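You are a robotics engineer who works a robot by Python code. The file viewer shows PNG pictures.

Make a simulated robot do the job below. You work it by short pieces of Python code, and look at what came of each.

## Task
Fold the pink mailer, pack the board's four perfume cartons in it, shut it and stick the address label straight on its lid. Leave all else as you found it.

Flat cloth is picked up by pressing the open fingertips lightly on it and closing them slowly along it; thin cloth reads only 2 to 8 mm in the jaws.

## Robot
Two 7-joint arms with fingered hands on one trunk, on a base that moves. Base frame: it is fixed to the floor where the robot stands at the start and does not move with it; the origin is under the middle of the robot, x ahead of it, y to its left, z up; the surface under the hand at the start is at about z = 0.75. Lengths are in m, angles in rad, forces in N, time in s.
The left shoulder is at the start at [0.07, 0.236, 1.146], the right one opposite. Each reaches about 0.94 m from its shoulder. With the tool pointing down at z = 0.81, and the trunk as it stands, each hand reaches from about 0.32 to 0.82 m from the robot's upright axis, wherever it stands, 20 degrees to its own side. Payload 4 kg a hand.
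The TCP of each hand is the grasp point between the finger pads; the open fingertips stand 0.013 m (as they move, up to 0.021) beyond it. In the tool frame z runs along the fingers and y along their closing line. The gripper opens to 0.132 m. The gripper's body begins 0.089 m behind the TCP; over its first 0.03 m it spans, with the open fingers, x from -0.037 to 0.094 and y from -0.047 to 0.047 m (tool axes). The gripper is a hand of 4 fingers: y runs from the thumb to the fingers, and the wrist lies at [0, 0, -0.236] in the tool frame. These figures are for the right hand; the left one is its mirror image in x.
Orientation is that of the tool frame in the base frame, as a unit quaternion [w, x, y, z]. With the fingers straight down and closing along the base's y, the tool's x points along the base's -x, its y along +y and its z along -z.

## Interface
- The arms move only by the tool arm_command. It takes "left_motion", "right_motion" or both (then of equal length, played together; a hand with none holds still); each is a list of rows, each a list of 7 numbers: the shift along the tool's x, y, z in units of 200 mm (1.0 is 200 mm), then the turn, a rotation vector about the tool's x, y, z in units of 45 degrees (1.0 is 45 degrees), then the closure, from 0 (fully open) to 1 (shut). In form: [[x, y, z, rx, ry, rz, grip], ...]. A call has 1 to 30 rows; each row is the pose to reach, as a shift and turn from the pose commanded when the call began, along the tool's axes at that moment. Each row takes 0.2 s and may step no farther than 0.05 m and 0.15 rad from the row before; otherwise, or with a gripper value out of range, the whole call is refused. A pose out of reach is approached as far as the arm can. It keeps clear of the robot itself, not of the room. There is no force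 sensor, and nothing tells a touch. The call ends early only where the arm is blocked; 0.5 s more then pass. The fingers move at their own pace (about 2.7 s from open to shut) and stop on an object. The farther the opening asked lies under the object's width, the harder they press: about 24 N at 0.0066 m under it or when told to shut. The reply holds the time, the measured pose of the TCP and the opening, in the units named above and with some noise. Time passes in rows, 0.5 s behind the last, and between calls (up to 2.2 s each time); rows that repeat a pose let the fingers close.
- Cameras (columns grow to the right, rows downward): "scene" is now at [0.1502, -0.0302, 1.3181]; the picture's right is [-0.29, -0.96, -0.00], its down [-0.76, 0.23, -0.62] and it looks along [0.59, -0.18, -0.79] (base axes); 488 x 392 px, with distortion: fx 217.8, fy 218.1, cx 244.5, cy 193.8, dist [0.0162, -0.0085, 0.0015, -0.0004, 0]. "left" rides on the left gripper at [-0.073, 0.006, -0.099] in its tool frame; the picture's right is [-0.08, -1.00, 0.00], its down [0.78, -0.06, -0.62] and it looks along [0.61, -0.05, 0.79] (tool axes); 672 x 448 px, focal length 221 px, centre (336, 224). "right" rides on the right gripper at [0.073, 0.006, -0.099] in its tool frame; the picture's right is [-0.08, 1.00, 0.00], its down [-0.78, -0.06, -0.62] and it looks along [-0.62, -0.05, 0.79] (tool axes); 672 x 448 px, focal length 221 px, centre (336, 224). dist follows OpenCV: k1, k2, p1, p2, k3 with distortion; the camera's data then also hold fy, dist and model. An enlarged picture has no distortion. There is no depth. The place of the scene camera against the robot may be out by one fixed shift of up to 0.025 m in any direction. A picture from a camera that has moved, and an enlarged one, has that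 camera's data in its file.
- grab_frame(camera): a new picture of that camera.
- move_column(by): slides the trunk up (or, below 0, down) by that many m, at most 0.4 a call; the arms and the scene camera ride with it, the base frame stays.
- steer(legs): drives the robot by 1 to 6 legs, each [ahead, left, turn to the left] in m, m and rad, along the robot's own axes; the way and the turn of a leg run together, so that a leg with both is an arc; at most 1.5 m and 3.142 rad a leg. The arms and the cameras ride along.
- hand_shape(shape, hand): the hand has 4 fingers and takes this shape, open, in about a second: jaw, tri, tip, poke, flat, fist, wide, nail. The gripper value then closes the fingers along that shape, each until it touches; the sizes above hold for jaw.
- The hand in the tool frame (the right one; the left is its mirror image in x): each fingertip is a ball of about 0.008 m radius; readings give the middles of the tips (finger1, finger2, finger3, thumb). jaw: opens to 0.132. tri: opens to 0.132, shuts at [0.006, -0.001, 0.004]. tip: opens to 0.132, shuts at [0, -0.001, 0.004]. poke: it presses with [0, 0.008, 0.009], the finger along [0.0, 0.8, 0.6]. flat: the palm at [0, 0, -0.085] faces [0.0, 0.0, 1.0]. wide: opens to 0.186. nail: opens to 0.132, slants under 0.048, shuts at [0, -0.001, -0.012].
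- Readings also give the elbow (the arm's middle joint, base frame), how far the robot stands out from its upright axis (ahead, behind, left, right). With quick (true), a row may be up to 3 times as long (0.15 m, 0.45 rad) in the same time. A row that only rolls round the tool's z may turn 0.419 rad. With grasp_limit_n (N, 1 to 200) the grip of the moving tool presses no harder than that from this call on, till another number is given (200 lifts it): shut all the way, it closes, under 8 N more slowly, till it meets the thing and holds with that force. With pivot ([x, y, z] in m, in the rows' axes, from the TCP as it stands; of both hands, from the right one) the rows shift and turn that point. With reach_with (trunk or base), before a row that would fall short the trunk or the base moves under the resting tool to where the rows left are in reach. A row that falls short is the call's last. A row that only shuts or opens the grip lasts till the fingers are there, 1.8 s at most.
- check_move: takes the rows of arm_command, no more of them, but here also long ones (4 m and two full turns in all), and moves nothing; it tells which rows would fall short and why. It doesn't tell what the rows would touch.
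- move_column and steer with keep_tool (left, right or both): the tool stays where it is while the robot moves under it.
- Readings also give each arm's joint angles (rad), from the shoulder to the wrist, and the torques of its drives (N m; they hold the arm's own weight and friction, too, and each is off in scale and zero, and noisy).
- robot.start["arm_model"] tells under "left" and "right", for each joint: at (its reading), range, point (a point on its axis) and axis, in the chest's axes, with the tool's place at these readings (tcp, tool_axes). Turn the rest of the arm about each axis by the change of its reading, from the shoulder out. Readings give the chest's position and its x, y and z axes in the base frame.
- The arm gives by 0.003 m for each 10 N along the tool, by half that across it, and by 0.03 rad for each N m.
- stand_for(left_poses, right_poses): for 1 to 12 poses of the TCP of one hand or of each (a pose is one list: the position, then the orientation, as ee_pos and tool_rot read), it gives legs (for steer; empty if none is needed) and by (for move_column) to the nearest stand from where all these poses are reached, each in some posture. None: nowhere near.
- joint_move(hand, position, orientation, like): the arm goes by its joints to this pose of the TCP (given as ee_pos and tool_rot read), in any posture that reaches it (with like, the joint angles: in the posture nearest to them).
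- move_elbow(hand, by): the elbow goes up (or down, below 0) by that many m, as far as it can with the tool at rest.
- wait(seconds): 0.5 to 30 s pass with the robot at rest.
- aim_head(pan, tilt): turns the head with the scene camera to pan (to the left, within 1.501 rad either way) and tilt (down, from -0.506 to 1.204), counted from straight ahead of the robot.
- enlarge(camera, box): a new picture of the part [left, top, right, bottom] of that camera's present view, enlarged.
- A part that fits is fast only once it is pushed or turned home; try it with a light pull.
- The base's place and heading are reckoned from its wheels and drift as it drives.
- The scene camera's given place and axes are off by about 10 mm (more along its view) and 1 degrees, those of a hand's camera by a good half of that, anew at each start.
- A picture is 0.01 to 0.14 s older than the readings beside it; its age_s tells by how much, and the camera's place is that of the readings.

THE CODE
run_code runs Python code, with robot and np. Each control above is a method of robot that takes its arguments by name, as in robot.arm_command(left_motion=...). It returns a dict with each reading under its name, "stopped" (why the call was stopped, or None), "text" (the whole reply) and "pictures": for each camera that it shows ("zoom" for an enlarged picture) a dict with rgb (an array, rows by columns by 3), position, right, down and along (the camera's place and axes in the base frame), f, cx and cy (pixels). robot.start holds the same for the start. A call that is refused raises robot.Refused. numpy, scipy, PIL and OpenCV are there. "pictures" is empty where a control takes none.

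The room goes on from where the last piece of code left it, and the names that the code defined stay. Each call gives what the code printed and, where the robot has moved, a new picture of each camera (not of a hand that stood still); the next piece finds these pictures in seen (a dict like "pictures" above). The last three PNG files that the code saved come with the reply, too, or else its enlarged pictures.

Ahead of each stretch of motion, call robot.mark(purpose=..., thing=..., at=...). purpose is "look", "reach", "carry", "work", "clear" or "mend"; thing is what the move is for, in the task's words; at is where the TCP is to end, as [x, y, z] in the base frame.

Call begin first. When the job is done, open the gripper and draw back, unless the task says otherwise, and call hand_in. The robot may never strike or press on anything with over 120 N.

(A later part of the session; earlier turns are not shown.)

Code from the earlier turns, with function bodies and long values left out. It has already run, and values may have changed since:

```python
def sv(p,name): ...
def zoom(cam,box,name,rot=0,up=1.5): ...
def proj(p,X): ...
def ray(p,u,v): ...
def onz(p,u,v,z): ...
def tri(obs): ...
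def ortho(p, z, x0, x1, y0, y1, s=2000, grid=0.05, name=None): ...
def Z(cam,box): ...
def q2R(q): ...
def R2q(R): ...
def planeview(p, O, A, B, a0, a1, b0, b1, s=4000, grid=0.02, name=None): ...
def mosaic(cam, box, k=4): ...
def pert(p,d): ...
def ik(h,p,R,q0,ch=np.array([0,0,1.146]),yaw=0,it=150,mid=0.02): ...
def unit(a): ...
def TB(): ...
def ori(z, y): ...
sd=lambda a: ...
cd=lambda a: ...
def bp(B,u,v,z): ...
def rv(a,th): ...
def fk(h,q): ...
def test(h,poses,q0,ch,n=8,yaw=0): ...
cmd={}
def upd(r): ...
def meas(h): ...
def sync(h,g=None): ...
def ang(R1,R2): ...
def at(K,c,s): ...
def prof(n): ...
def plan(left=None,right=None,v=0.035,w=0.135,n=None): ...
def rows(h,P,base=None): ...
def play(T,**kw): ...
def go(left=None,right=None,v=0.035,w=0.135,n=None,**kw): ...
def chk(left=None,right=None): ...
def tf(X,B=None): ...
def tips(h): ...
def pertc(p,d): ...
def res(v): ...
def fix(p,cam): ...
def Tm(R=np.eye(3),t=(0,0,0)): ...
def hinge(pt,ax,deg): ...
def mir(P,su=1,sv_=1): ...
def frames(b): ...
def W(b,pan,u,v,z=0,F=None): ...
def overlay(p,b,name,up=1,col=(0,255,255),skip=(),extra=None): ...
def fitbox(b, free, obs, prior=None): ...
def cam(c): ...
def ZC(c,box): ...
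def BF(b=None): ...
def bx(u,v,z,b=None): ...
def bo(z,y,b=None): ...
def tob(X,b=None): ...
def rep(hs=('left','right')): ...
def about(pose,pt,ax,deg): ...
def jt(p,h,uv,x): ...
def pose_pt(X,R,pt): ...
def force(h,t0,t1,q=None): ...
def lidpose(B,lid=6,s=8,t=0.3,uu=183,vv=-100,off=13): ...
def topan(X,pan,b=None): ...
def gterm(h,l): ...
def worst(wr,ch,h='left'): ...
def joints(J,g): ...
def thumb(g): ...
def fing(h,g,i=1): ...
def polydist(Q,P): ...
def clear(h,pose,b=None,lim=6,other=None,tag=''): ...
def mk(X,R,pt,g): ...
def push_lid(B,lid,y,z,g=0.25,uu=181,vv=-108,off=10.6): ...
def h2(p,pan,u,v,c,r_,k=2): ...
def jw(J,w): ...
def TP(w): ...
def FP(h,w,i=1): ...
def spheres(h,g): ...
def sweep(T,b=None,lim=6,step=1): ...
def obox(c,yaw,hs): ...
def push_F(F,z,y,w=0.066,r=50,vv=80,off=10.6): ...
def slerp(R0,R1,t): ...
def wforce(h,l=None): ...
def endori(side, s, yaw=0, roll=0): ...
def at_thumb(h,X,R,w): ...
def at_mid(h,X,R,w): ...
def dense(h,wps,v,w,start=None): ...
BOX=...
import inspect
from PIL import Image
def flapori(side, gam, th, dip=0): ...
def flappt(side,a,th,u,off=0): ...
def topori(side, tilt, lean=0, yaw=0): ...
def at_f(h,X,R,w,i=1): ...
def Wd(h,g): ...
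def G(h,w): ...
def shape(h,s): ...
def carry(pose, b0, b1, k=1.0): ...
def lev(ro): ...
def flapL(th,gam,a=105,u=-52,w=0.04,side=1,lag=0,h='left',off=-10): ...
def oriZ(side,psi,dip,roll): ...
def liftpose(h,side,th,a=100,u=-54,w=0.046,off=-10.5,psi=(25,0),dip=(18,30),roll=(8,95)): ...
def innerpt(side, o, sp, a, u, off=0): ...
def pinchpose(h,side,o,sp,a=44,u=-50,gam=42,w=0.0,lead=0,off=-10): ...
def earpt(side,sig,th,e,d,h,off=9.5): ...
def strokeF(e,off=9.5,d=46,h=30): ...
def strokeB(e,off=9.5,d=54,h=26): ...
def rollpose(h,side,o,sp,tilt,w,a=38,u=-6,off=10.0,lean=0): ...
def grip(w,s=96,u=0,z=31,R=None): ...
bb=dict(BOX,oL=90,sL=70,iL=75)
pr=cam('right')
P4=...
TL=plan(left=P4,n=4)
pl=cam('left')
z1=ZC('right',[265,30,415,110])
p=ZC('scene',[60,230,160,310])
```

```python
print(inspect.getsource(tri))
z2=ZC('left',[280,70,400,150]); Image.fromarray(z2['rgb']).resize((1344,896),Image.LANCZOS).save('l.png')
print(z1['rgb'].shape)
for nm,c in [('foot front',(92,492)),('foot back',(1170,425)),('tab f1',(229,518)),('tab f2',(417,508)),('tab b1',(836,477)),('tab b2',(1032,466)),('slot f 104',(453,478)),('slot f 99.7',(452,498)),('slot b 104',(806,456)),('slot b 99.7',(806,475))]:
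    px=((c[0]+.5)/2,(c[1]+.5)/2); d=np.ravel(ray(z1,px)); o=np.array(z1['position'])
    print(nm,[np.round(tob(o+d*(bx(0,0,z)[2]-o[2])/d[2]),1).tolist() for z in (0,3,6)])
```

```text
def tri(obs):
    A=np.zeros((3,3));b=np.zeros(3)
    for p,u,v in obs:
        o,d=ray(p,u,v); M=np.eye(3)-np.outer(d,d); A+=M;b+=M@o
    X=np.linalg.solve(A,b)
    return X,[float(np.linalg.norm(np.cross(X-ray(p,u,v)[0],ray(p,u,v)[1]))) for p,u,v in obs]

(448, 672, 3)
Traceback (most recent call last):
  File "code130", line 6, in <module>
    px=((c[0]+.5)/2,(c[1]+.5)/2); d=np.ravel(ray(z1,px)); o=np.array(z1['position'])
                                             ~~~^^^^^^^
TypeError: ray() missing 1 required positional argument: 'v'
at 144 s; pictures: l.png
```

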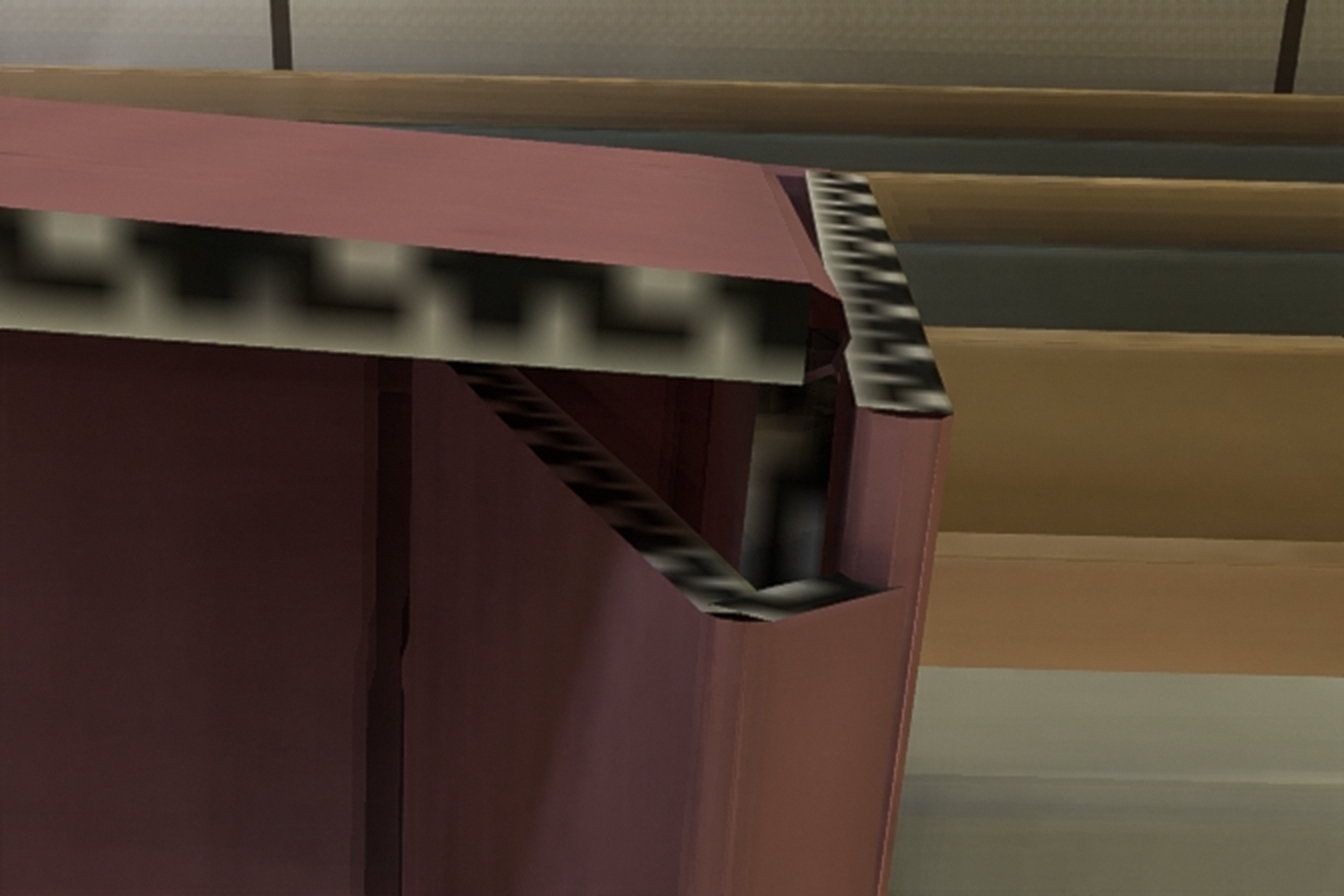

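```python
def onzb(p,c,r_,z,k=2):
    o,d=ray(p,(c+.5)/k,(r_+.5)/k); return np.round(tob(o+d*(bx(0,0,z)[2]-o[2])/d[2]),1)
def onub(p,c,r_,u,k=2):
    o,d=ray(p,(c+.5)/k,(r_+.5)/k); a=tob(o); e=tob(o+d*0.001)-a; return np.round(a+e*(u-a[0])/e[0],1)
def onvb(p,c,r_,v,k=2):
    o,d=ray(p,(c+.5)/k,(r_+.5)/k); a=tob(o); e=tob(o+d*0.001)-a; return np.round(a+e*(v-a[1])/e[1],1)
for nm,c in [('foot front',(92,492)),('foot back',(1170,425)),('tab f1',(229,518)),('tab f2',(417,508)),('tab b1',(836,477)),('tab b2',(1032,466)),('slot f 104',(453,478)),('slot f 99.7',(452,498)),('slot b 104',(806,456)),('slot b 99.7',(806,475))]:
    print(nm,[onzb(z1,*c,z).tolist() for z in (0,3,6)])
for nm,c in [('inner top, inside face',(705,612)),('spine top',(775,620)),('spine end',(900,589)),('outer corner',(950,412)),('foot line',(410,500)),('foot line',(410,380)),('tab start',(405,650))]:
    print(nm,[onzb(z2,*c,z).tolist() for z in ((64,68) if c[0]>600 else (0,3,6))])
r=upd(robot.wait(seconds=0.5)); rep()
```

```text
foot front [[-71.0, 105.4, 0.0], [-69.1, 99.1, 3.0], [-67.3, 92.7, 6.0]]
foot back [[65.2, 104.1, 0.0], [63.9, 97.8, 3.0], [62.6, 91.6, 6.0]]
tab f1 [[-52.2, 96.9, 0.0], [-50.8, 90.8, 3.0], [-49.4, 84.7, 6.0]]
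tab f2 [[-28.4, 96.4, 0.0], [-27.6, 90.3, 3.0], [-26.7, 84.2, 6.0]]
tab b1 [[23.7, 97.1, 0.0], [23.3, 91.0, 3.0], [23.0, 84.9, 6.0]]
tab b2 [[47.6, 96.7, 0.0], [46.7, 90.6, 3.0], [45.8, 84.5, 6.0]]
slot f 104 [[-24.2, 102.9, 0.0], [-23.5, 96.7, 3.0], [-22.7, 90.4, 6.0]]
slot f 99.7 [[-24.1, 98.2, 0.0], [-23.4, 92.0, 3.0], [-22.6, 85.9, 6.0]]
slot b 104 [[20.2, 102.5, 0.0], [19.9, 96.3, 3.0], [19.6, 90.0, 6.0]]
slot b 99.7 [[20.0, 98.1, 0.0], [19.7, 91.9, 3.0], [19.5, 85.8, 6.0]]
inner top, inside face [[-66.5, 101.2, 64.0], [-67.5, 101.2, 68.0]]
spine top [[-66.5, 103.2, 64.0], [-67.4, 103.0, 68.0]]
spine end [[-67.5, 106.6, 64.0], [-68.4, 106.2, 68.0]]
outer corner [[-72.0, 107.3, 64.0], [-72.6, 106.9, 68.0]]
foot line [[-55.5, 87.2, 0.0], [-56.1, 87.5, 3.0], [-56.7, 87.7, 6.0]]
foot line [[-60.9, 87.1, 0.0], [-61.4, 87.4, 3.0], [-61.9, 87.7, 6.0]]
tab start [[-48.2, 87.1, 0.0], [-49.0, 87.3, 3.0], [-49.8, 87.6, 6.0]]
left t=144.2 tcp(box) [ -9.3 101.2  36.5] err [-2.3 -0.8  4.5] rot [-0.15  0.03  0.01] w 0.0192 elb [0.255 0.331 1.204] q [ 1.01  0.95 -1.5   1.69 -1.19 -0.34  0.49]
   tool [[-23.4, 13.5, 3.9], [0.0, 13.7, 4.1], [22.9, 13.9, 3.5], [-0.4, -13.5, 0.0]]
   box [[-32.7, 87.6, 32.9], [-9.3, 87.4, 32.7], [13.6, 87.2, 33.3], [-9.7, 114.7, 36.2]] tq [14.23, 4.93, 7.28, 2.7, 0.62, 0.06, 0.2]
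right t=144.2 tcp(box) [   0.4 -105.4   30.2] err [ 1.2 -3.5  0.1] rot [-0.16  0.31  0.11] w 0.1383 elb [ 0.222 -0.549  1.052] q [ 0.51  0.51 -1.35  1.44 -0.3   0.23  2.03]
   tool [[23.0, 80.6, 1.3], [0.6, 78.2, 1.6], [-22.8, 76.6, 4.8], [-0.1, -80.1, 0.9]]
   box [[80.2, -92.9, 52.4], [78.4, -101.2, 31.5], [77.4, -107.1, 8.6], [-79.7, -107.1, 28.4]] tq [12.12, -0.83, 4.83, 7.31, 0.73, 0.98, -0.1]
at 144 s; pictures: scene
```

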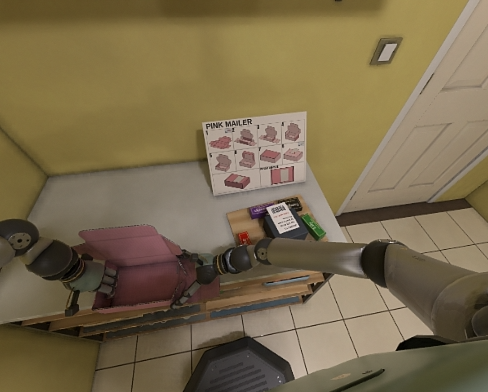

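```python
piv=cmd['left'][0]+cmd['left'][1]@np.array([0,-0.0135,0.002]); ub=bx(1,0,0)-bx(0,0,0)
t_=about(tuple(cmd['left']),piv,ub,11); t_=(t_[0]+[0,0,-0.0005],t_[1],1.0)
print(np.round(tob(t_[0]+t_[1]@np.array([0,0.0137,0.004])),1),np.round(tob(cmd['left'][0]+cmd['left'][1]@np.array([0,0.0137,0.004])),1))
TL=plan(left=[t_],n=4); TL['left']+=[TL['left'][-1]]*2
r=play(TL); rep()
pl=cam('left'); z2=ZC('left',[260,60,410,160]); Image.fromarray(z2['rgb']).resize((1344,896),Image.LANCZOS).save('l.png')
z1=ZC('right',[265,30,415,110]); Image.fromarray(z1['rgb']).resize((1344,896),Image.LANCZOS).save('r.png')
```

```text
[-7.  89.1 22.6] [-7.  88.3 28.2]
left t=145.7 tcp(box) [ -9.8 100.3  35.5] err [-2.9 -1.5  6.6] rot [-0.1   0.05 -0.25] w 0.0187 elb [0.277 0.305 1.196] q [ 1.03  0.84 -1.55  1.69 -1.33 -0.53  0.66]
   tool [[-22.8, 11.5, 2.9], [-0.2, 12.4, 1.9], [22.9, 10.7, 2.3], [0.6, -13.9, 1.7]]
   box [[-32.7, 89.6, 30.7], [-10.1, 88.4, 31.5], [13.0, 90.0, 31.4], [-9.2, 114.3, 36.2]] tq [14.88, 2.51, 7.42, 2.14, 1.54, 0.11, 0.23]
right t=145.7 tcp(box) [   0.2 -105.3   30.2] err [ 1.1 -3.4  0.1] rot [-0.16  0.31  0.11] w 0.1383 elb [ 0.224 -0.547  1.052] q [ 0.51  0.51 -1.35  1.44 -0.3   0.23  2.03]
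   tool [[23.0, 80.6, 1.3], [0.6, 78.2, 1.6], [-22.8, 76.6, 4.8], [-0.1, -80.1, 0.9]]
   box [[80.1, -92.8, 52.4], [78.3, -101.1, 31.5], [77.3, -107.0, 8.6], [-79.8, -107.1, 28.4]] tq [12.17, -0.75, 4.99, 7.27, 0.75, 0.97, -0.12]
at 146 s; pictures: scene, left, l.png, r.png
```

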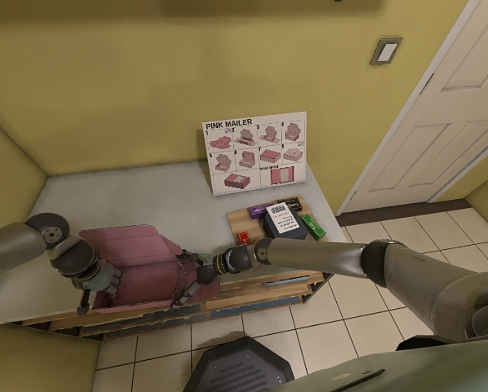

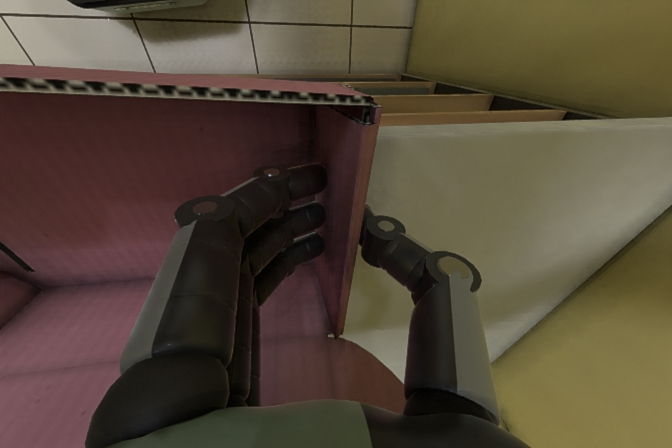

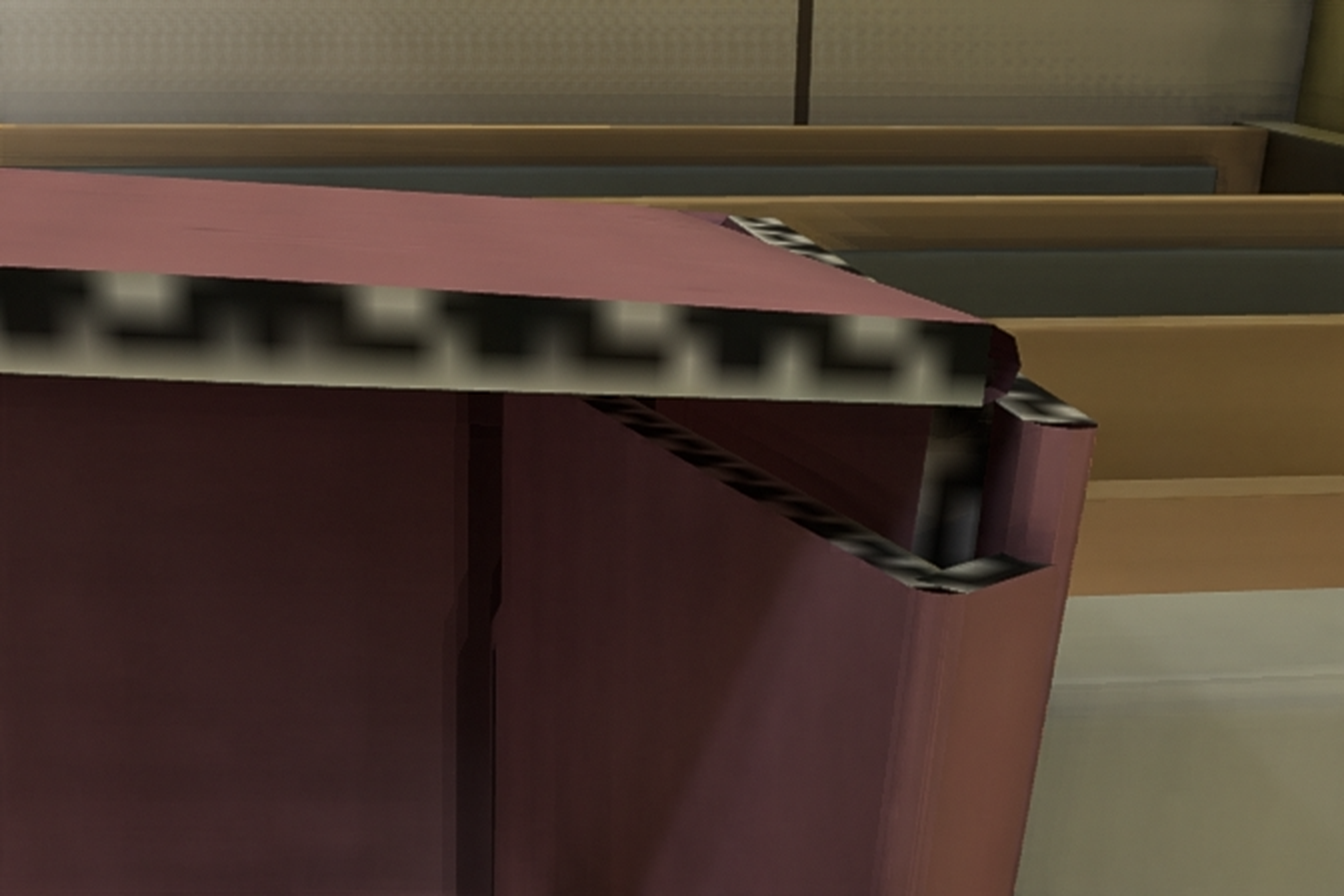

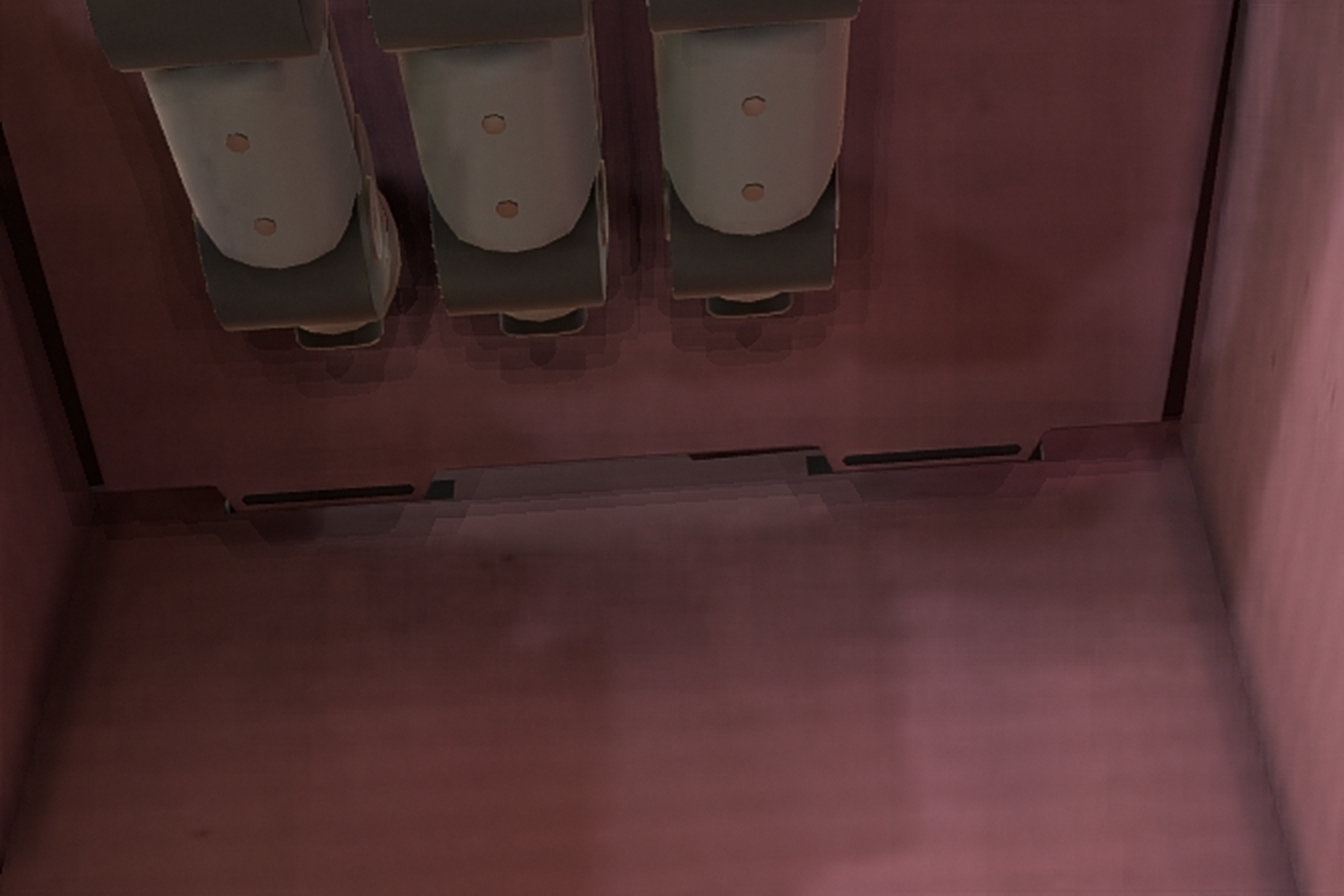

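```python
def foot(zl,pts,zr,ptr):
    # the foot line as seen from the left camera (a plane) cut by a ray of the right camera
    o,d1=ray(zl,(pts[0][0]+.5)/2,(pts[0][1]+.5)/2); _,d2=ray(zl,(pts[1][0]+.5)/2,(pts[1][1]+.5)/2); n=np.cross(d1,d2)
    for c in ptr:
        o2,d=ray(zr,(c[0]+.5)/2,(c[1]+.5)/2); print(c,np.round(tob(o2+d*((o-o2)@n)/(d@n)),1))
foot(z2,[(502,400),(500,600)],z1,[(103,485),(215,486)])
foot(z2,[(496,660),(494,890)],z1,[(235,513),(425,503)])
print(onzb(z1,453,479,0),onzb(z1,453,499,0))
for c in [(910,585),(965,592),(1050,565),(1096,425)]: print(onub(z2,*c,-66.3-1.5 if c[0]<1090 else -72))
```

```text
(103, 485) [-65.8  92.6   6.8]
(215, 486) [-52.2  92.7   5.8]
(235, 513) [-50.5  92.8   2.5]
(425, 503) [-27.   92.8   2.2]
[-24.3 102.6   0. ] [-24.1  97.9   0. ]
[-67.8 100.1  66.6]
[-67.8 101.8  67.3]
[-67.8 105.9  63.5]
[-72.  107.1  62.6]
at 146 s; pictures: none, as the robot has not moved
```

```python
piv=cmd['left'][0]+cmd['left'][1]@np.array([0,-0.0135,0.002])
t_=about(tuple(cmd['left']),piv,ub,4); t_=(t_[0]+[0,0,-0.0035],t_[1],1.0)
TL=plan(left=[t_],n=3); TL['left']+=[TL['left'][-1]]*2
r=play(TL,grasp_limit_n=200); rep()
z2=ZC('left',[260,60,410,160]); Image.fromarray(z2['rgb']).resize((1344,896),Image.LANCZOS).save('l.png')
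z1=ZC('right',[265,30,415,110]); Image.fromarray(z1['rgb']).resize((1344,896),Image.LANCZOS).save('r.png')
```

```text
left t=147.0 tcp(box) [-10.  101.6  33.5] err [-3.  -0.2  9.1] rot [-0.05  0.01  0.05] w 0.0187 elb [0.302 0.289 1.208] q [ 1.14  0.78 -1.73  1.69 -1.32 -0.53  0.77]
   tool [[-22.3, 11.0, 2.3], [-0.1, 10.6, 3.4], [22.3, 10.7, 2.1], [0.6, -12.8, -0.5]]
   box [[-32.2, 91.4, 28.6], [-10.0, 92.1, 27.6], [12.4, 91.7, 28.9], [-9.4, 113.9, 37.1]] tq [12.41, 0.96, 5.86, 2.06, 1.99, 0.71, 0.25]
right t=147.0 tcp(box) [ 1.000e-01 -1.054e+02  3.030e+01] err [ 0.9 -3.5  0.2] rot [-0.16  0.31  0.11] w 0.1383 elb [ 0.224 -0.547  1.052] q [ 0.51  0.51 -1.35  1.44 -0.3   0.23  2.03]
   tool [[23.0, 80.6, 1.3], [0.6, 78.2, 1.6], [-22.8, 76.6, 4.8], [-0.1, -80.1, 0.9]]
   box [[79.9, -93.0, 52.5], [78.2, -101.2, 31.6], [77.1, -107.1, 8.7], [-80.0, -107.2, 28.5]] tq [12.25, -0.64, 4.83, 7.25, 0.7, 1.06, -0.11]
at 147 s; pictures: scene, left, l.png, r.png
```

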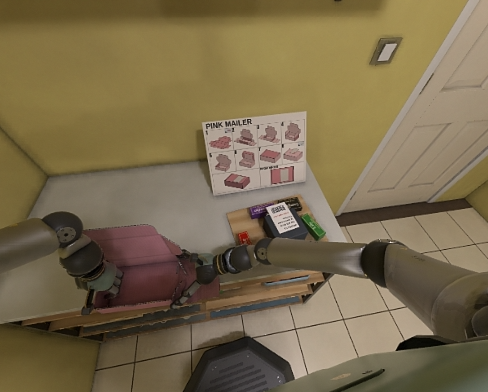

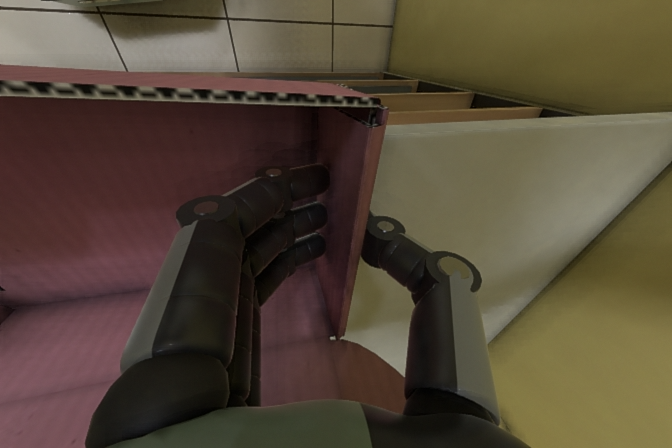

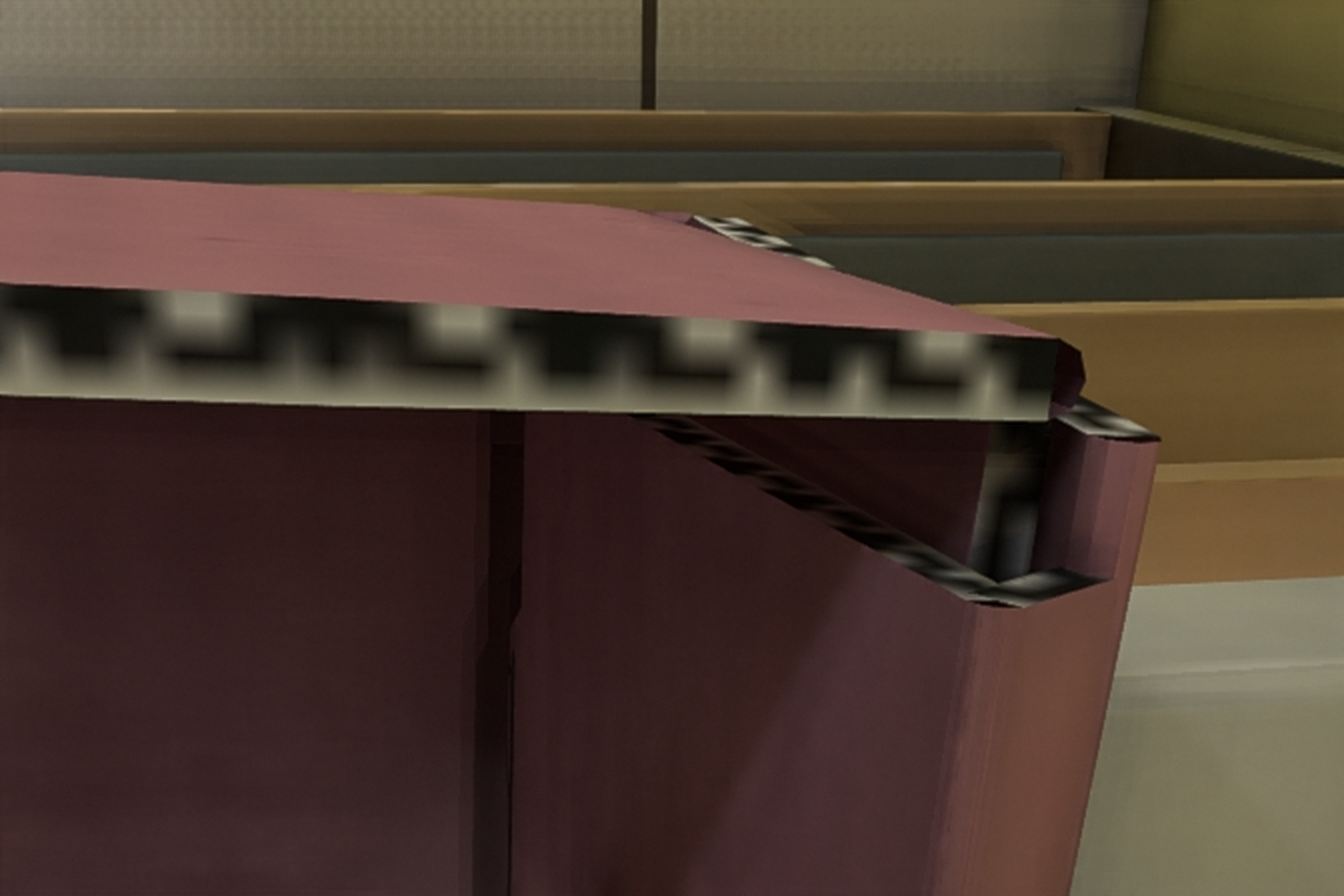

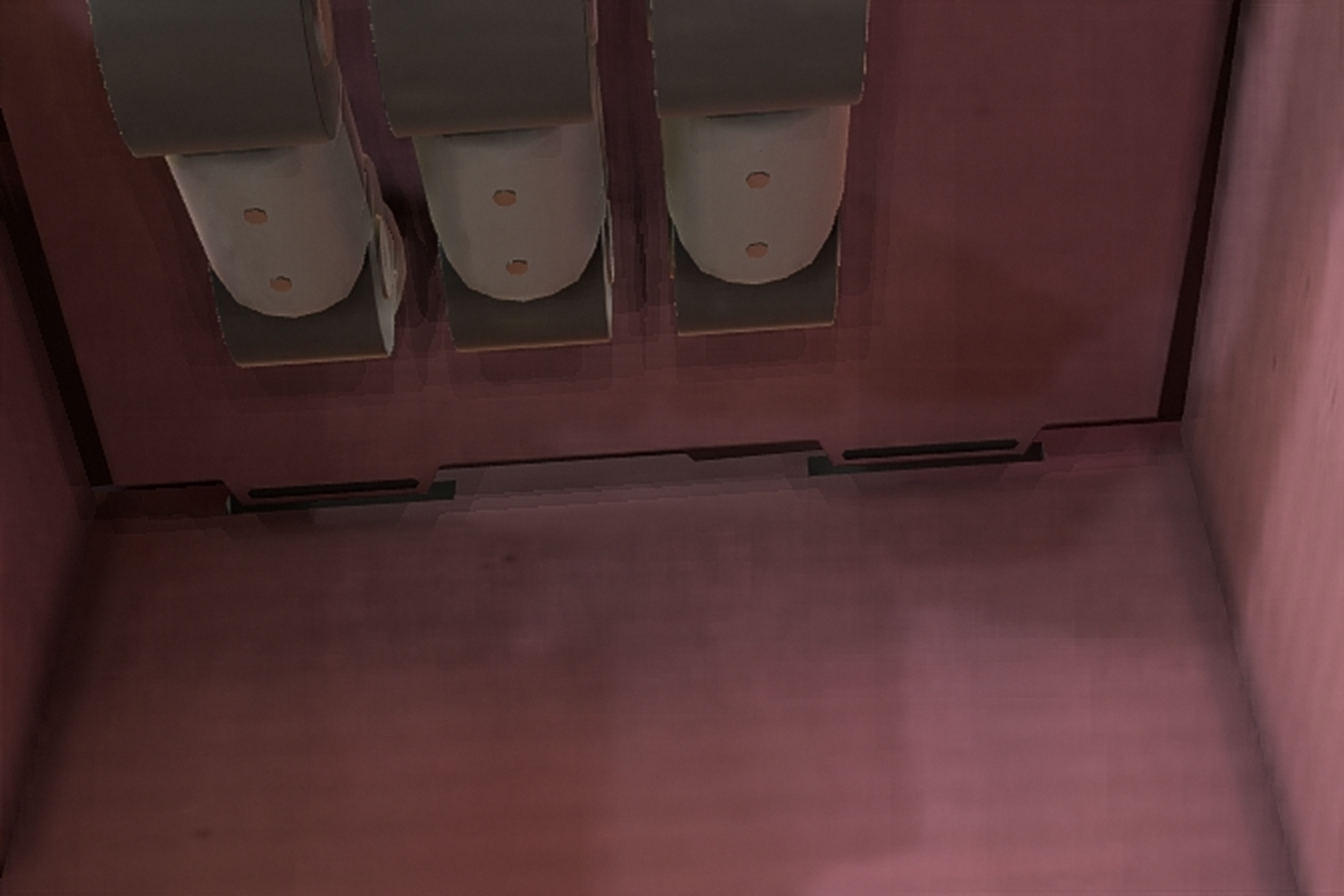

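```python
foot(z2,[(524,420),(521,600)],z1,[(110,484),(222,480)])
foot(z2,[(512,670),(508,890)],z1,[(246,505),(424,496)])
print(onzb(z1,455,480,0),onzb(z1,455,499,0))
for c in [(965,598),(1020,607),(1110,579),(1160,438)]: print(onub(z2,*c,-66.3-1.5 if c[0]<1150 else -72))
z3=ZC('right',[280,68,330,100]); Image.fromarray(z3['rgb']).resize((1344,896),Image.LANCZOS).save('r.png')
```

```text
(110, 484) [-65.4  96.2   5.4]
(222, 480) [-51.6  96.3   4.9]
(246, 505) [-49.3  96.4   1.8]
(424, 496) [-27.   96.4   1.5]
[-23.6 102.8   0. ] [-23.4  98.3   0. ]
[-67.8  99.5  66.1]
[-67.8 101.   67.1]
[-67.8 105.7  63.6]
[-72.  106.8  62.9]
at 147 s; pictures: r.png
```

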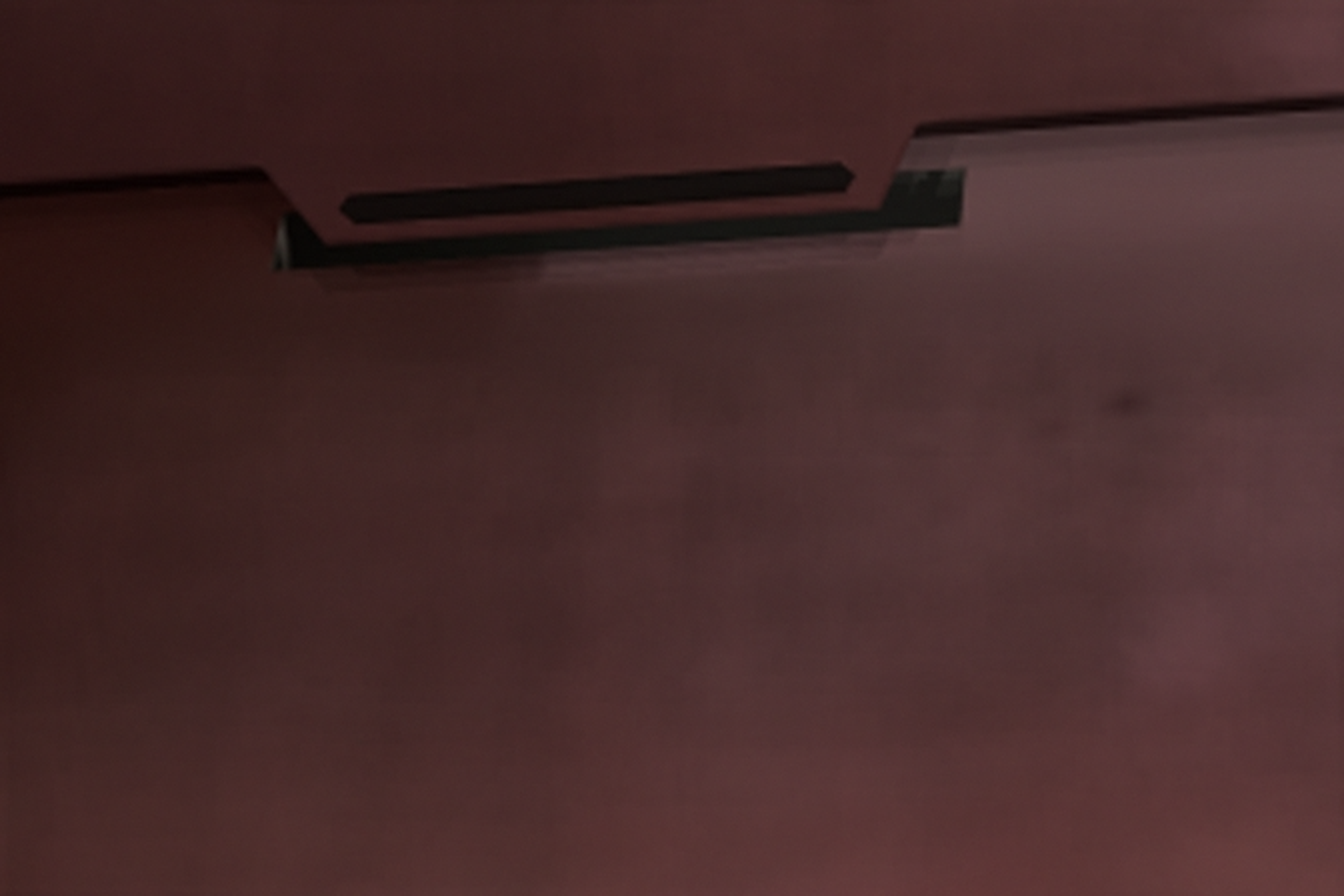

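```python
piv=cmd['left'][0]+cmd['left'][1]@np.array([0,-0.0135,0.002])
t_=about(tuple(cmd['left']),piv,ub,4); t_=(t_[0]+[0,0,-0.003],t_[1],1.0)
TL=plan(left=[t_],n=3); TL['left']+=[TL['left'][-1]]*2
r=play(TL); rep()
z2=ZC('left',[260,60,410,160]); Image.fromarray(z2['rgb']).resize((1344,896),Image.LANCZOS).save('l.png')
z1=ZC('right',[265,30,415,110]); Image.fromarray(z1['rgb']).resize((1344,896),Image.LANCZOS).save('r.png')
```

```text
left t=148.3 tcp(box) [ -8.3 100.5  30.2] err [-1.3 -1.5  9.7] rot [ 0.02 -0.08 -0.24] w 0.0188 elb [0.322 0.274 1.219] q [ 1.22  0.71 -1.86  1.68 -1.32 -0.54  0.86]
   tool [[-23.3, 8.0, 0.8], [-0.4, 7.7, 0.9], [22.9, 8.5, 1.0], [0.5, -14.1, 0.8]]
   box [[-31.6, 93.3, 26.9], [-8.7, 93.5, 27.0], [14.6, 92.7, 26.6], [-7.7, 114.2, 33.8]] tq [11.13, 1.44, 5.57, 1.22, 2.63, 0.72, 0.2]
right t=148.3 tcp(box) [  -0.  -105.4   30.4] err [ 0.8 -3.5  0.3] rot [-0.16  0.31  0.11] w 0.1383 elb [ 0.224 -0.547  1.052] q [ 0.52  0.51 -1.35  1.44 -0.3   0.23  2.03]
   tool [[23.0, 80.6, 1.3], [0.6, 78.2, 1.6], [-22.8, 76.6, 4.8], [-0.1, -80.1, 0.9]]
   box [[79.8, -93.0, 52.6], [78.1, -101.2, 31.7], [77.0, -107.1, 8.8], [-80.1, -107.2, 28.6]] tq [12.24, -0.57, 5.14, 7.36, 0.77, 1.14, -0.14]
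at 148 s; pictures: scene, left, l.png, r.png
```

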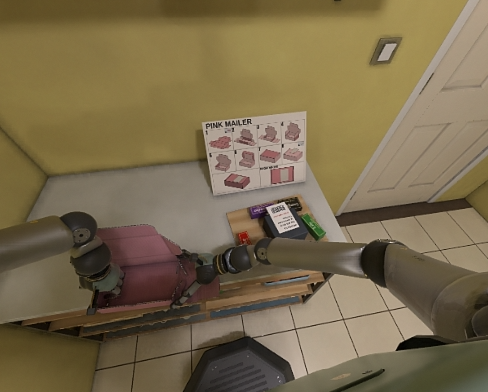

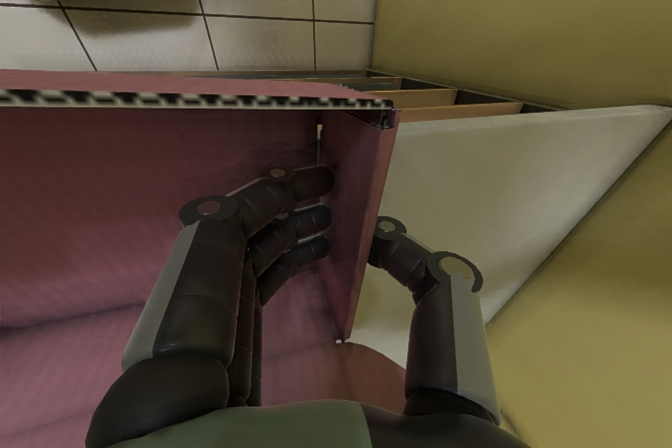

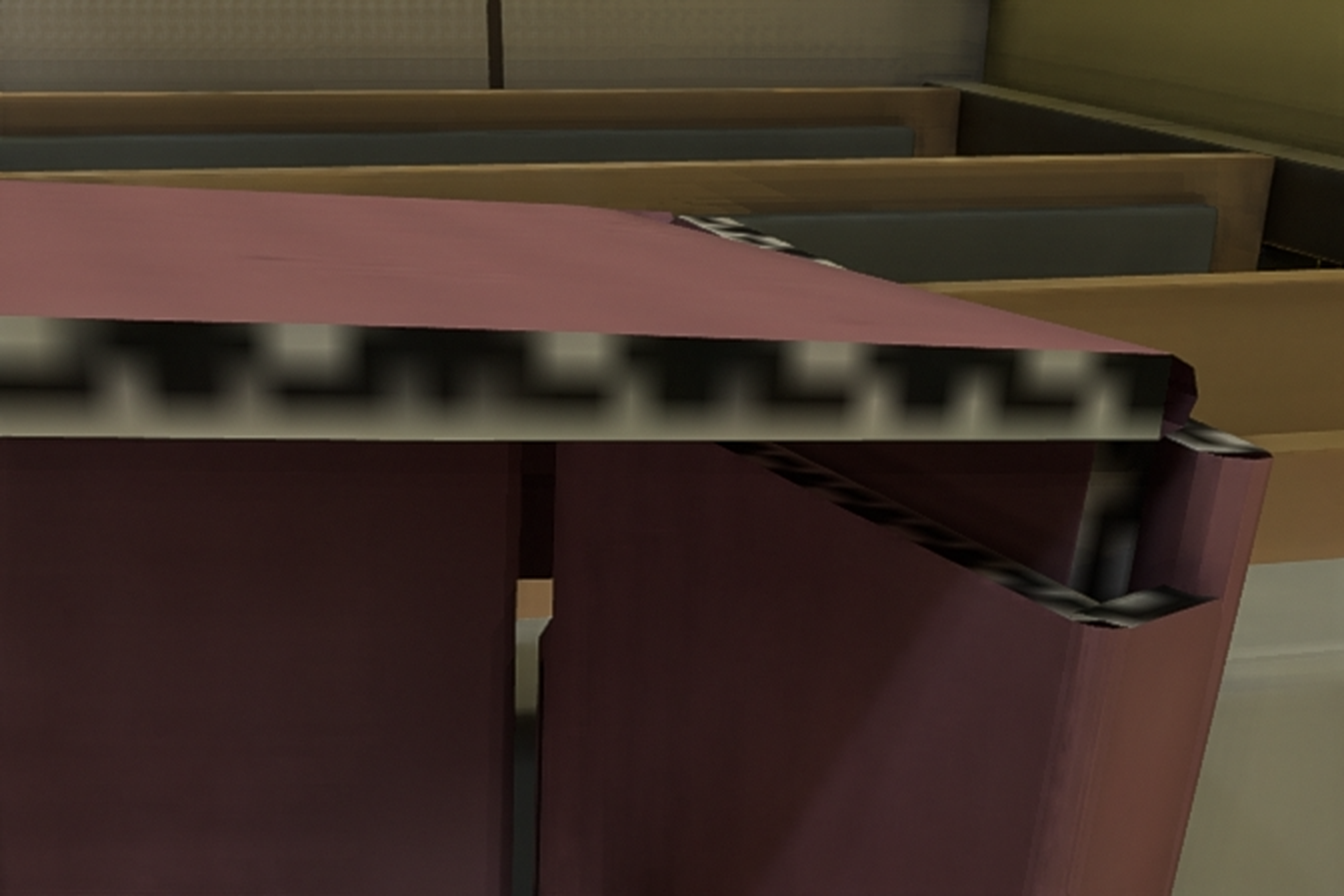

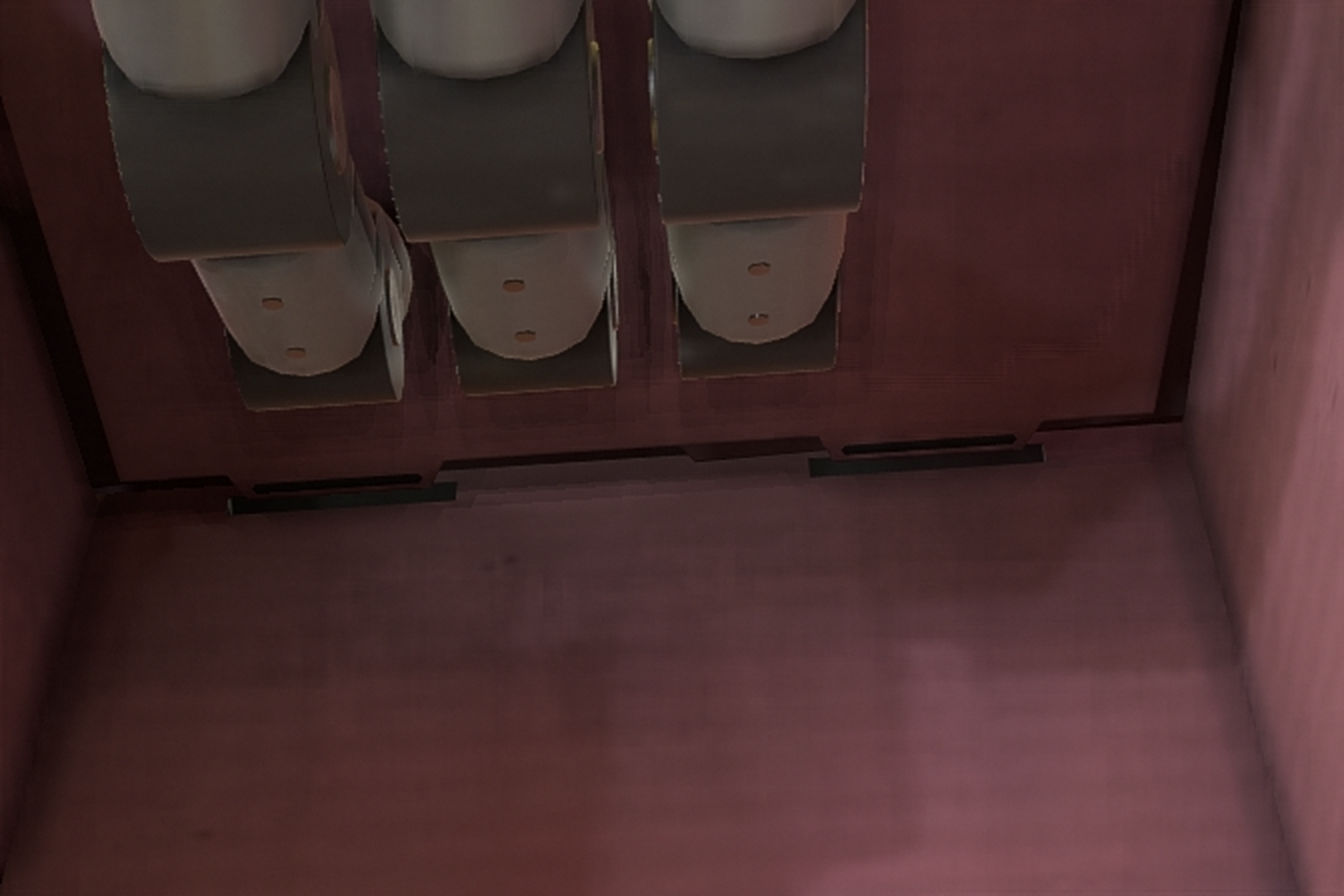

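```python
def footm():
    global z1,z2
    z2=ZC('left',[260,60,410,160]); Image.fromarray(z2['rgb']).resize((1344,896),Image.LANCZOS).save('l.png')
    z1=ZC('right',[265,30,415,110]); Image.fromarray(z1['rgb']).resize((1344,896),Image.LANCZOS).save('r.png')
foot(z2,[(541,660),(538,890)],z1,[(250,498),(428,489)]); print(onzb(z1,456,482,0),onzb(z1,456,500,0))
piv=cmd['left'][0]+cmd['left'][1]@np.array([0,-0.0135,0.002])
t_=about(tuple(cmd['left']),piv,ub,3); t_=(t_[0]+[0,0,-0.0045],t_[1],1.0)
TL=plan(left=[t_],n=3); TL['left']+=[TL['left'][-1]]*2
r=play(TL); rep(); footm()
```

```text
(250, 498) [-49.4  99.1   1.4]
(428, 489) [-26.9  99.5   0.9]
[-23.7 102.6   0. ] [-23.5  98.3   0. ]
left t=149.6 tcp(box) [ -8.1 100.9  25. ] err [-1.2 -1.3  9.7] rot [0.04 0.   0.08] w 0.0194 elb [0.333 0.251 1.22 ] q [ 1.25  0.64 -1.95  1.66 -1.32 -0.54  0.93]
   tool [[-23.3, 8.0, 0.8], [-0.4, 7.7, 0.9], [22.9, 8.5, 1.0], [0.1, -15.6, 0.8]]
   box [[-31.4, 93.7, 21.4], [-8.5, 94.0, 21.4], [14.8, 93.3, 21.0], [-8.0, 115.7, 29.9]] tq [10.35, 0.08, 4.85, 2.15, 2.63, 0.91, 0.2]
right t=149.6 tcp(box) [-1.000e-01 -1.053e+02  3.060e+01] err [ 0.8 -3.4  0.5] rot [0.   0.25 0.06] w 0.1383 elb [ 0.225 -0.548  1.048] q [ 0.52  0.51 -1.35  1.44 -0.3   0.22  2.03]
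   tool [[23.0, 80.6, 1.3], [0.6, 78.2, 1.6], [-22.8, 76.6, 4.8], [-0.1, -80.1, 0.9]]
   box [[79.8, -93.0, 52.9], [78.0, -101.2, 32.0], [77.0, -107.0, 9.1], [-80.1, -107.0, 28.7]] tq [12.51, -0.62, 5.33, 7.67, 1.0, 1.13, -0.15]
at 150 s; pictures: scene, left, l.png, r.png
```

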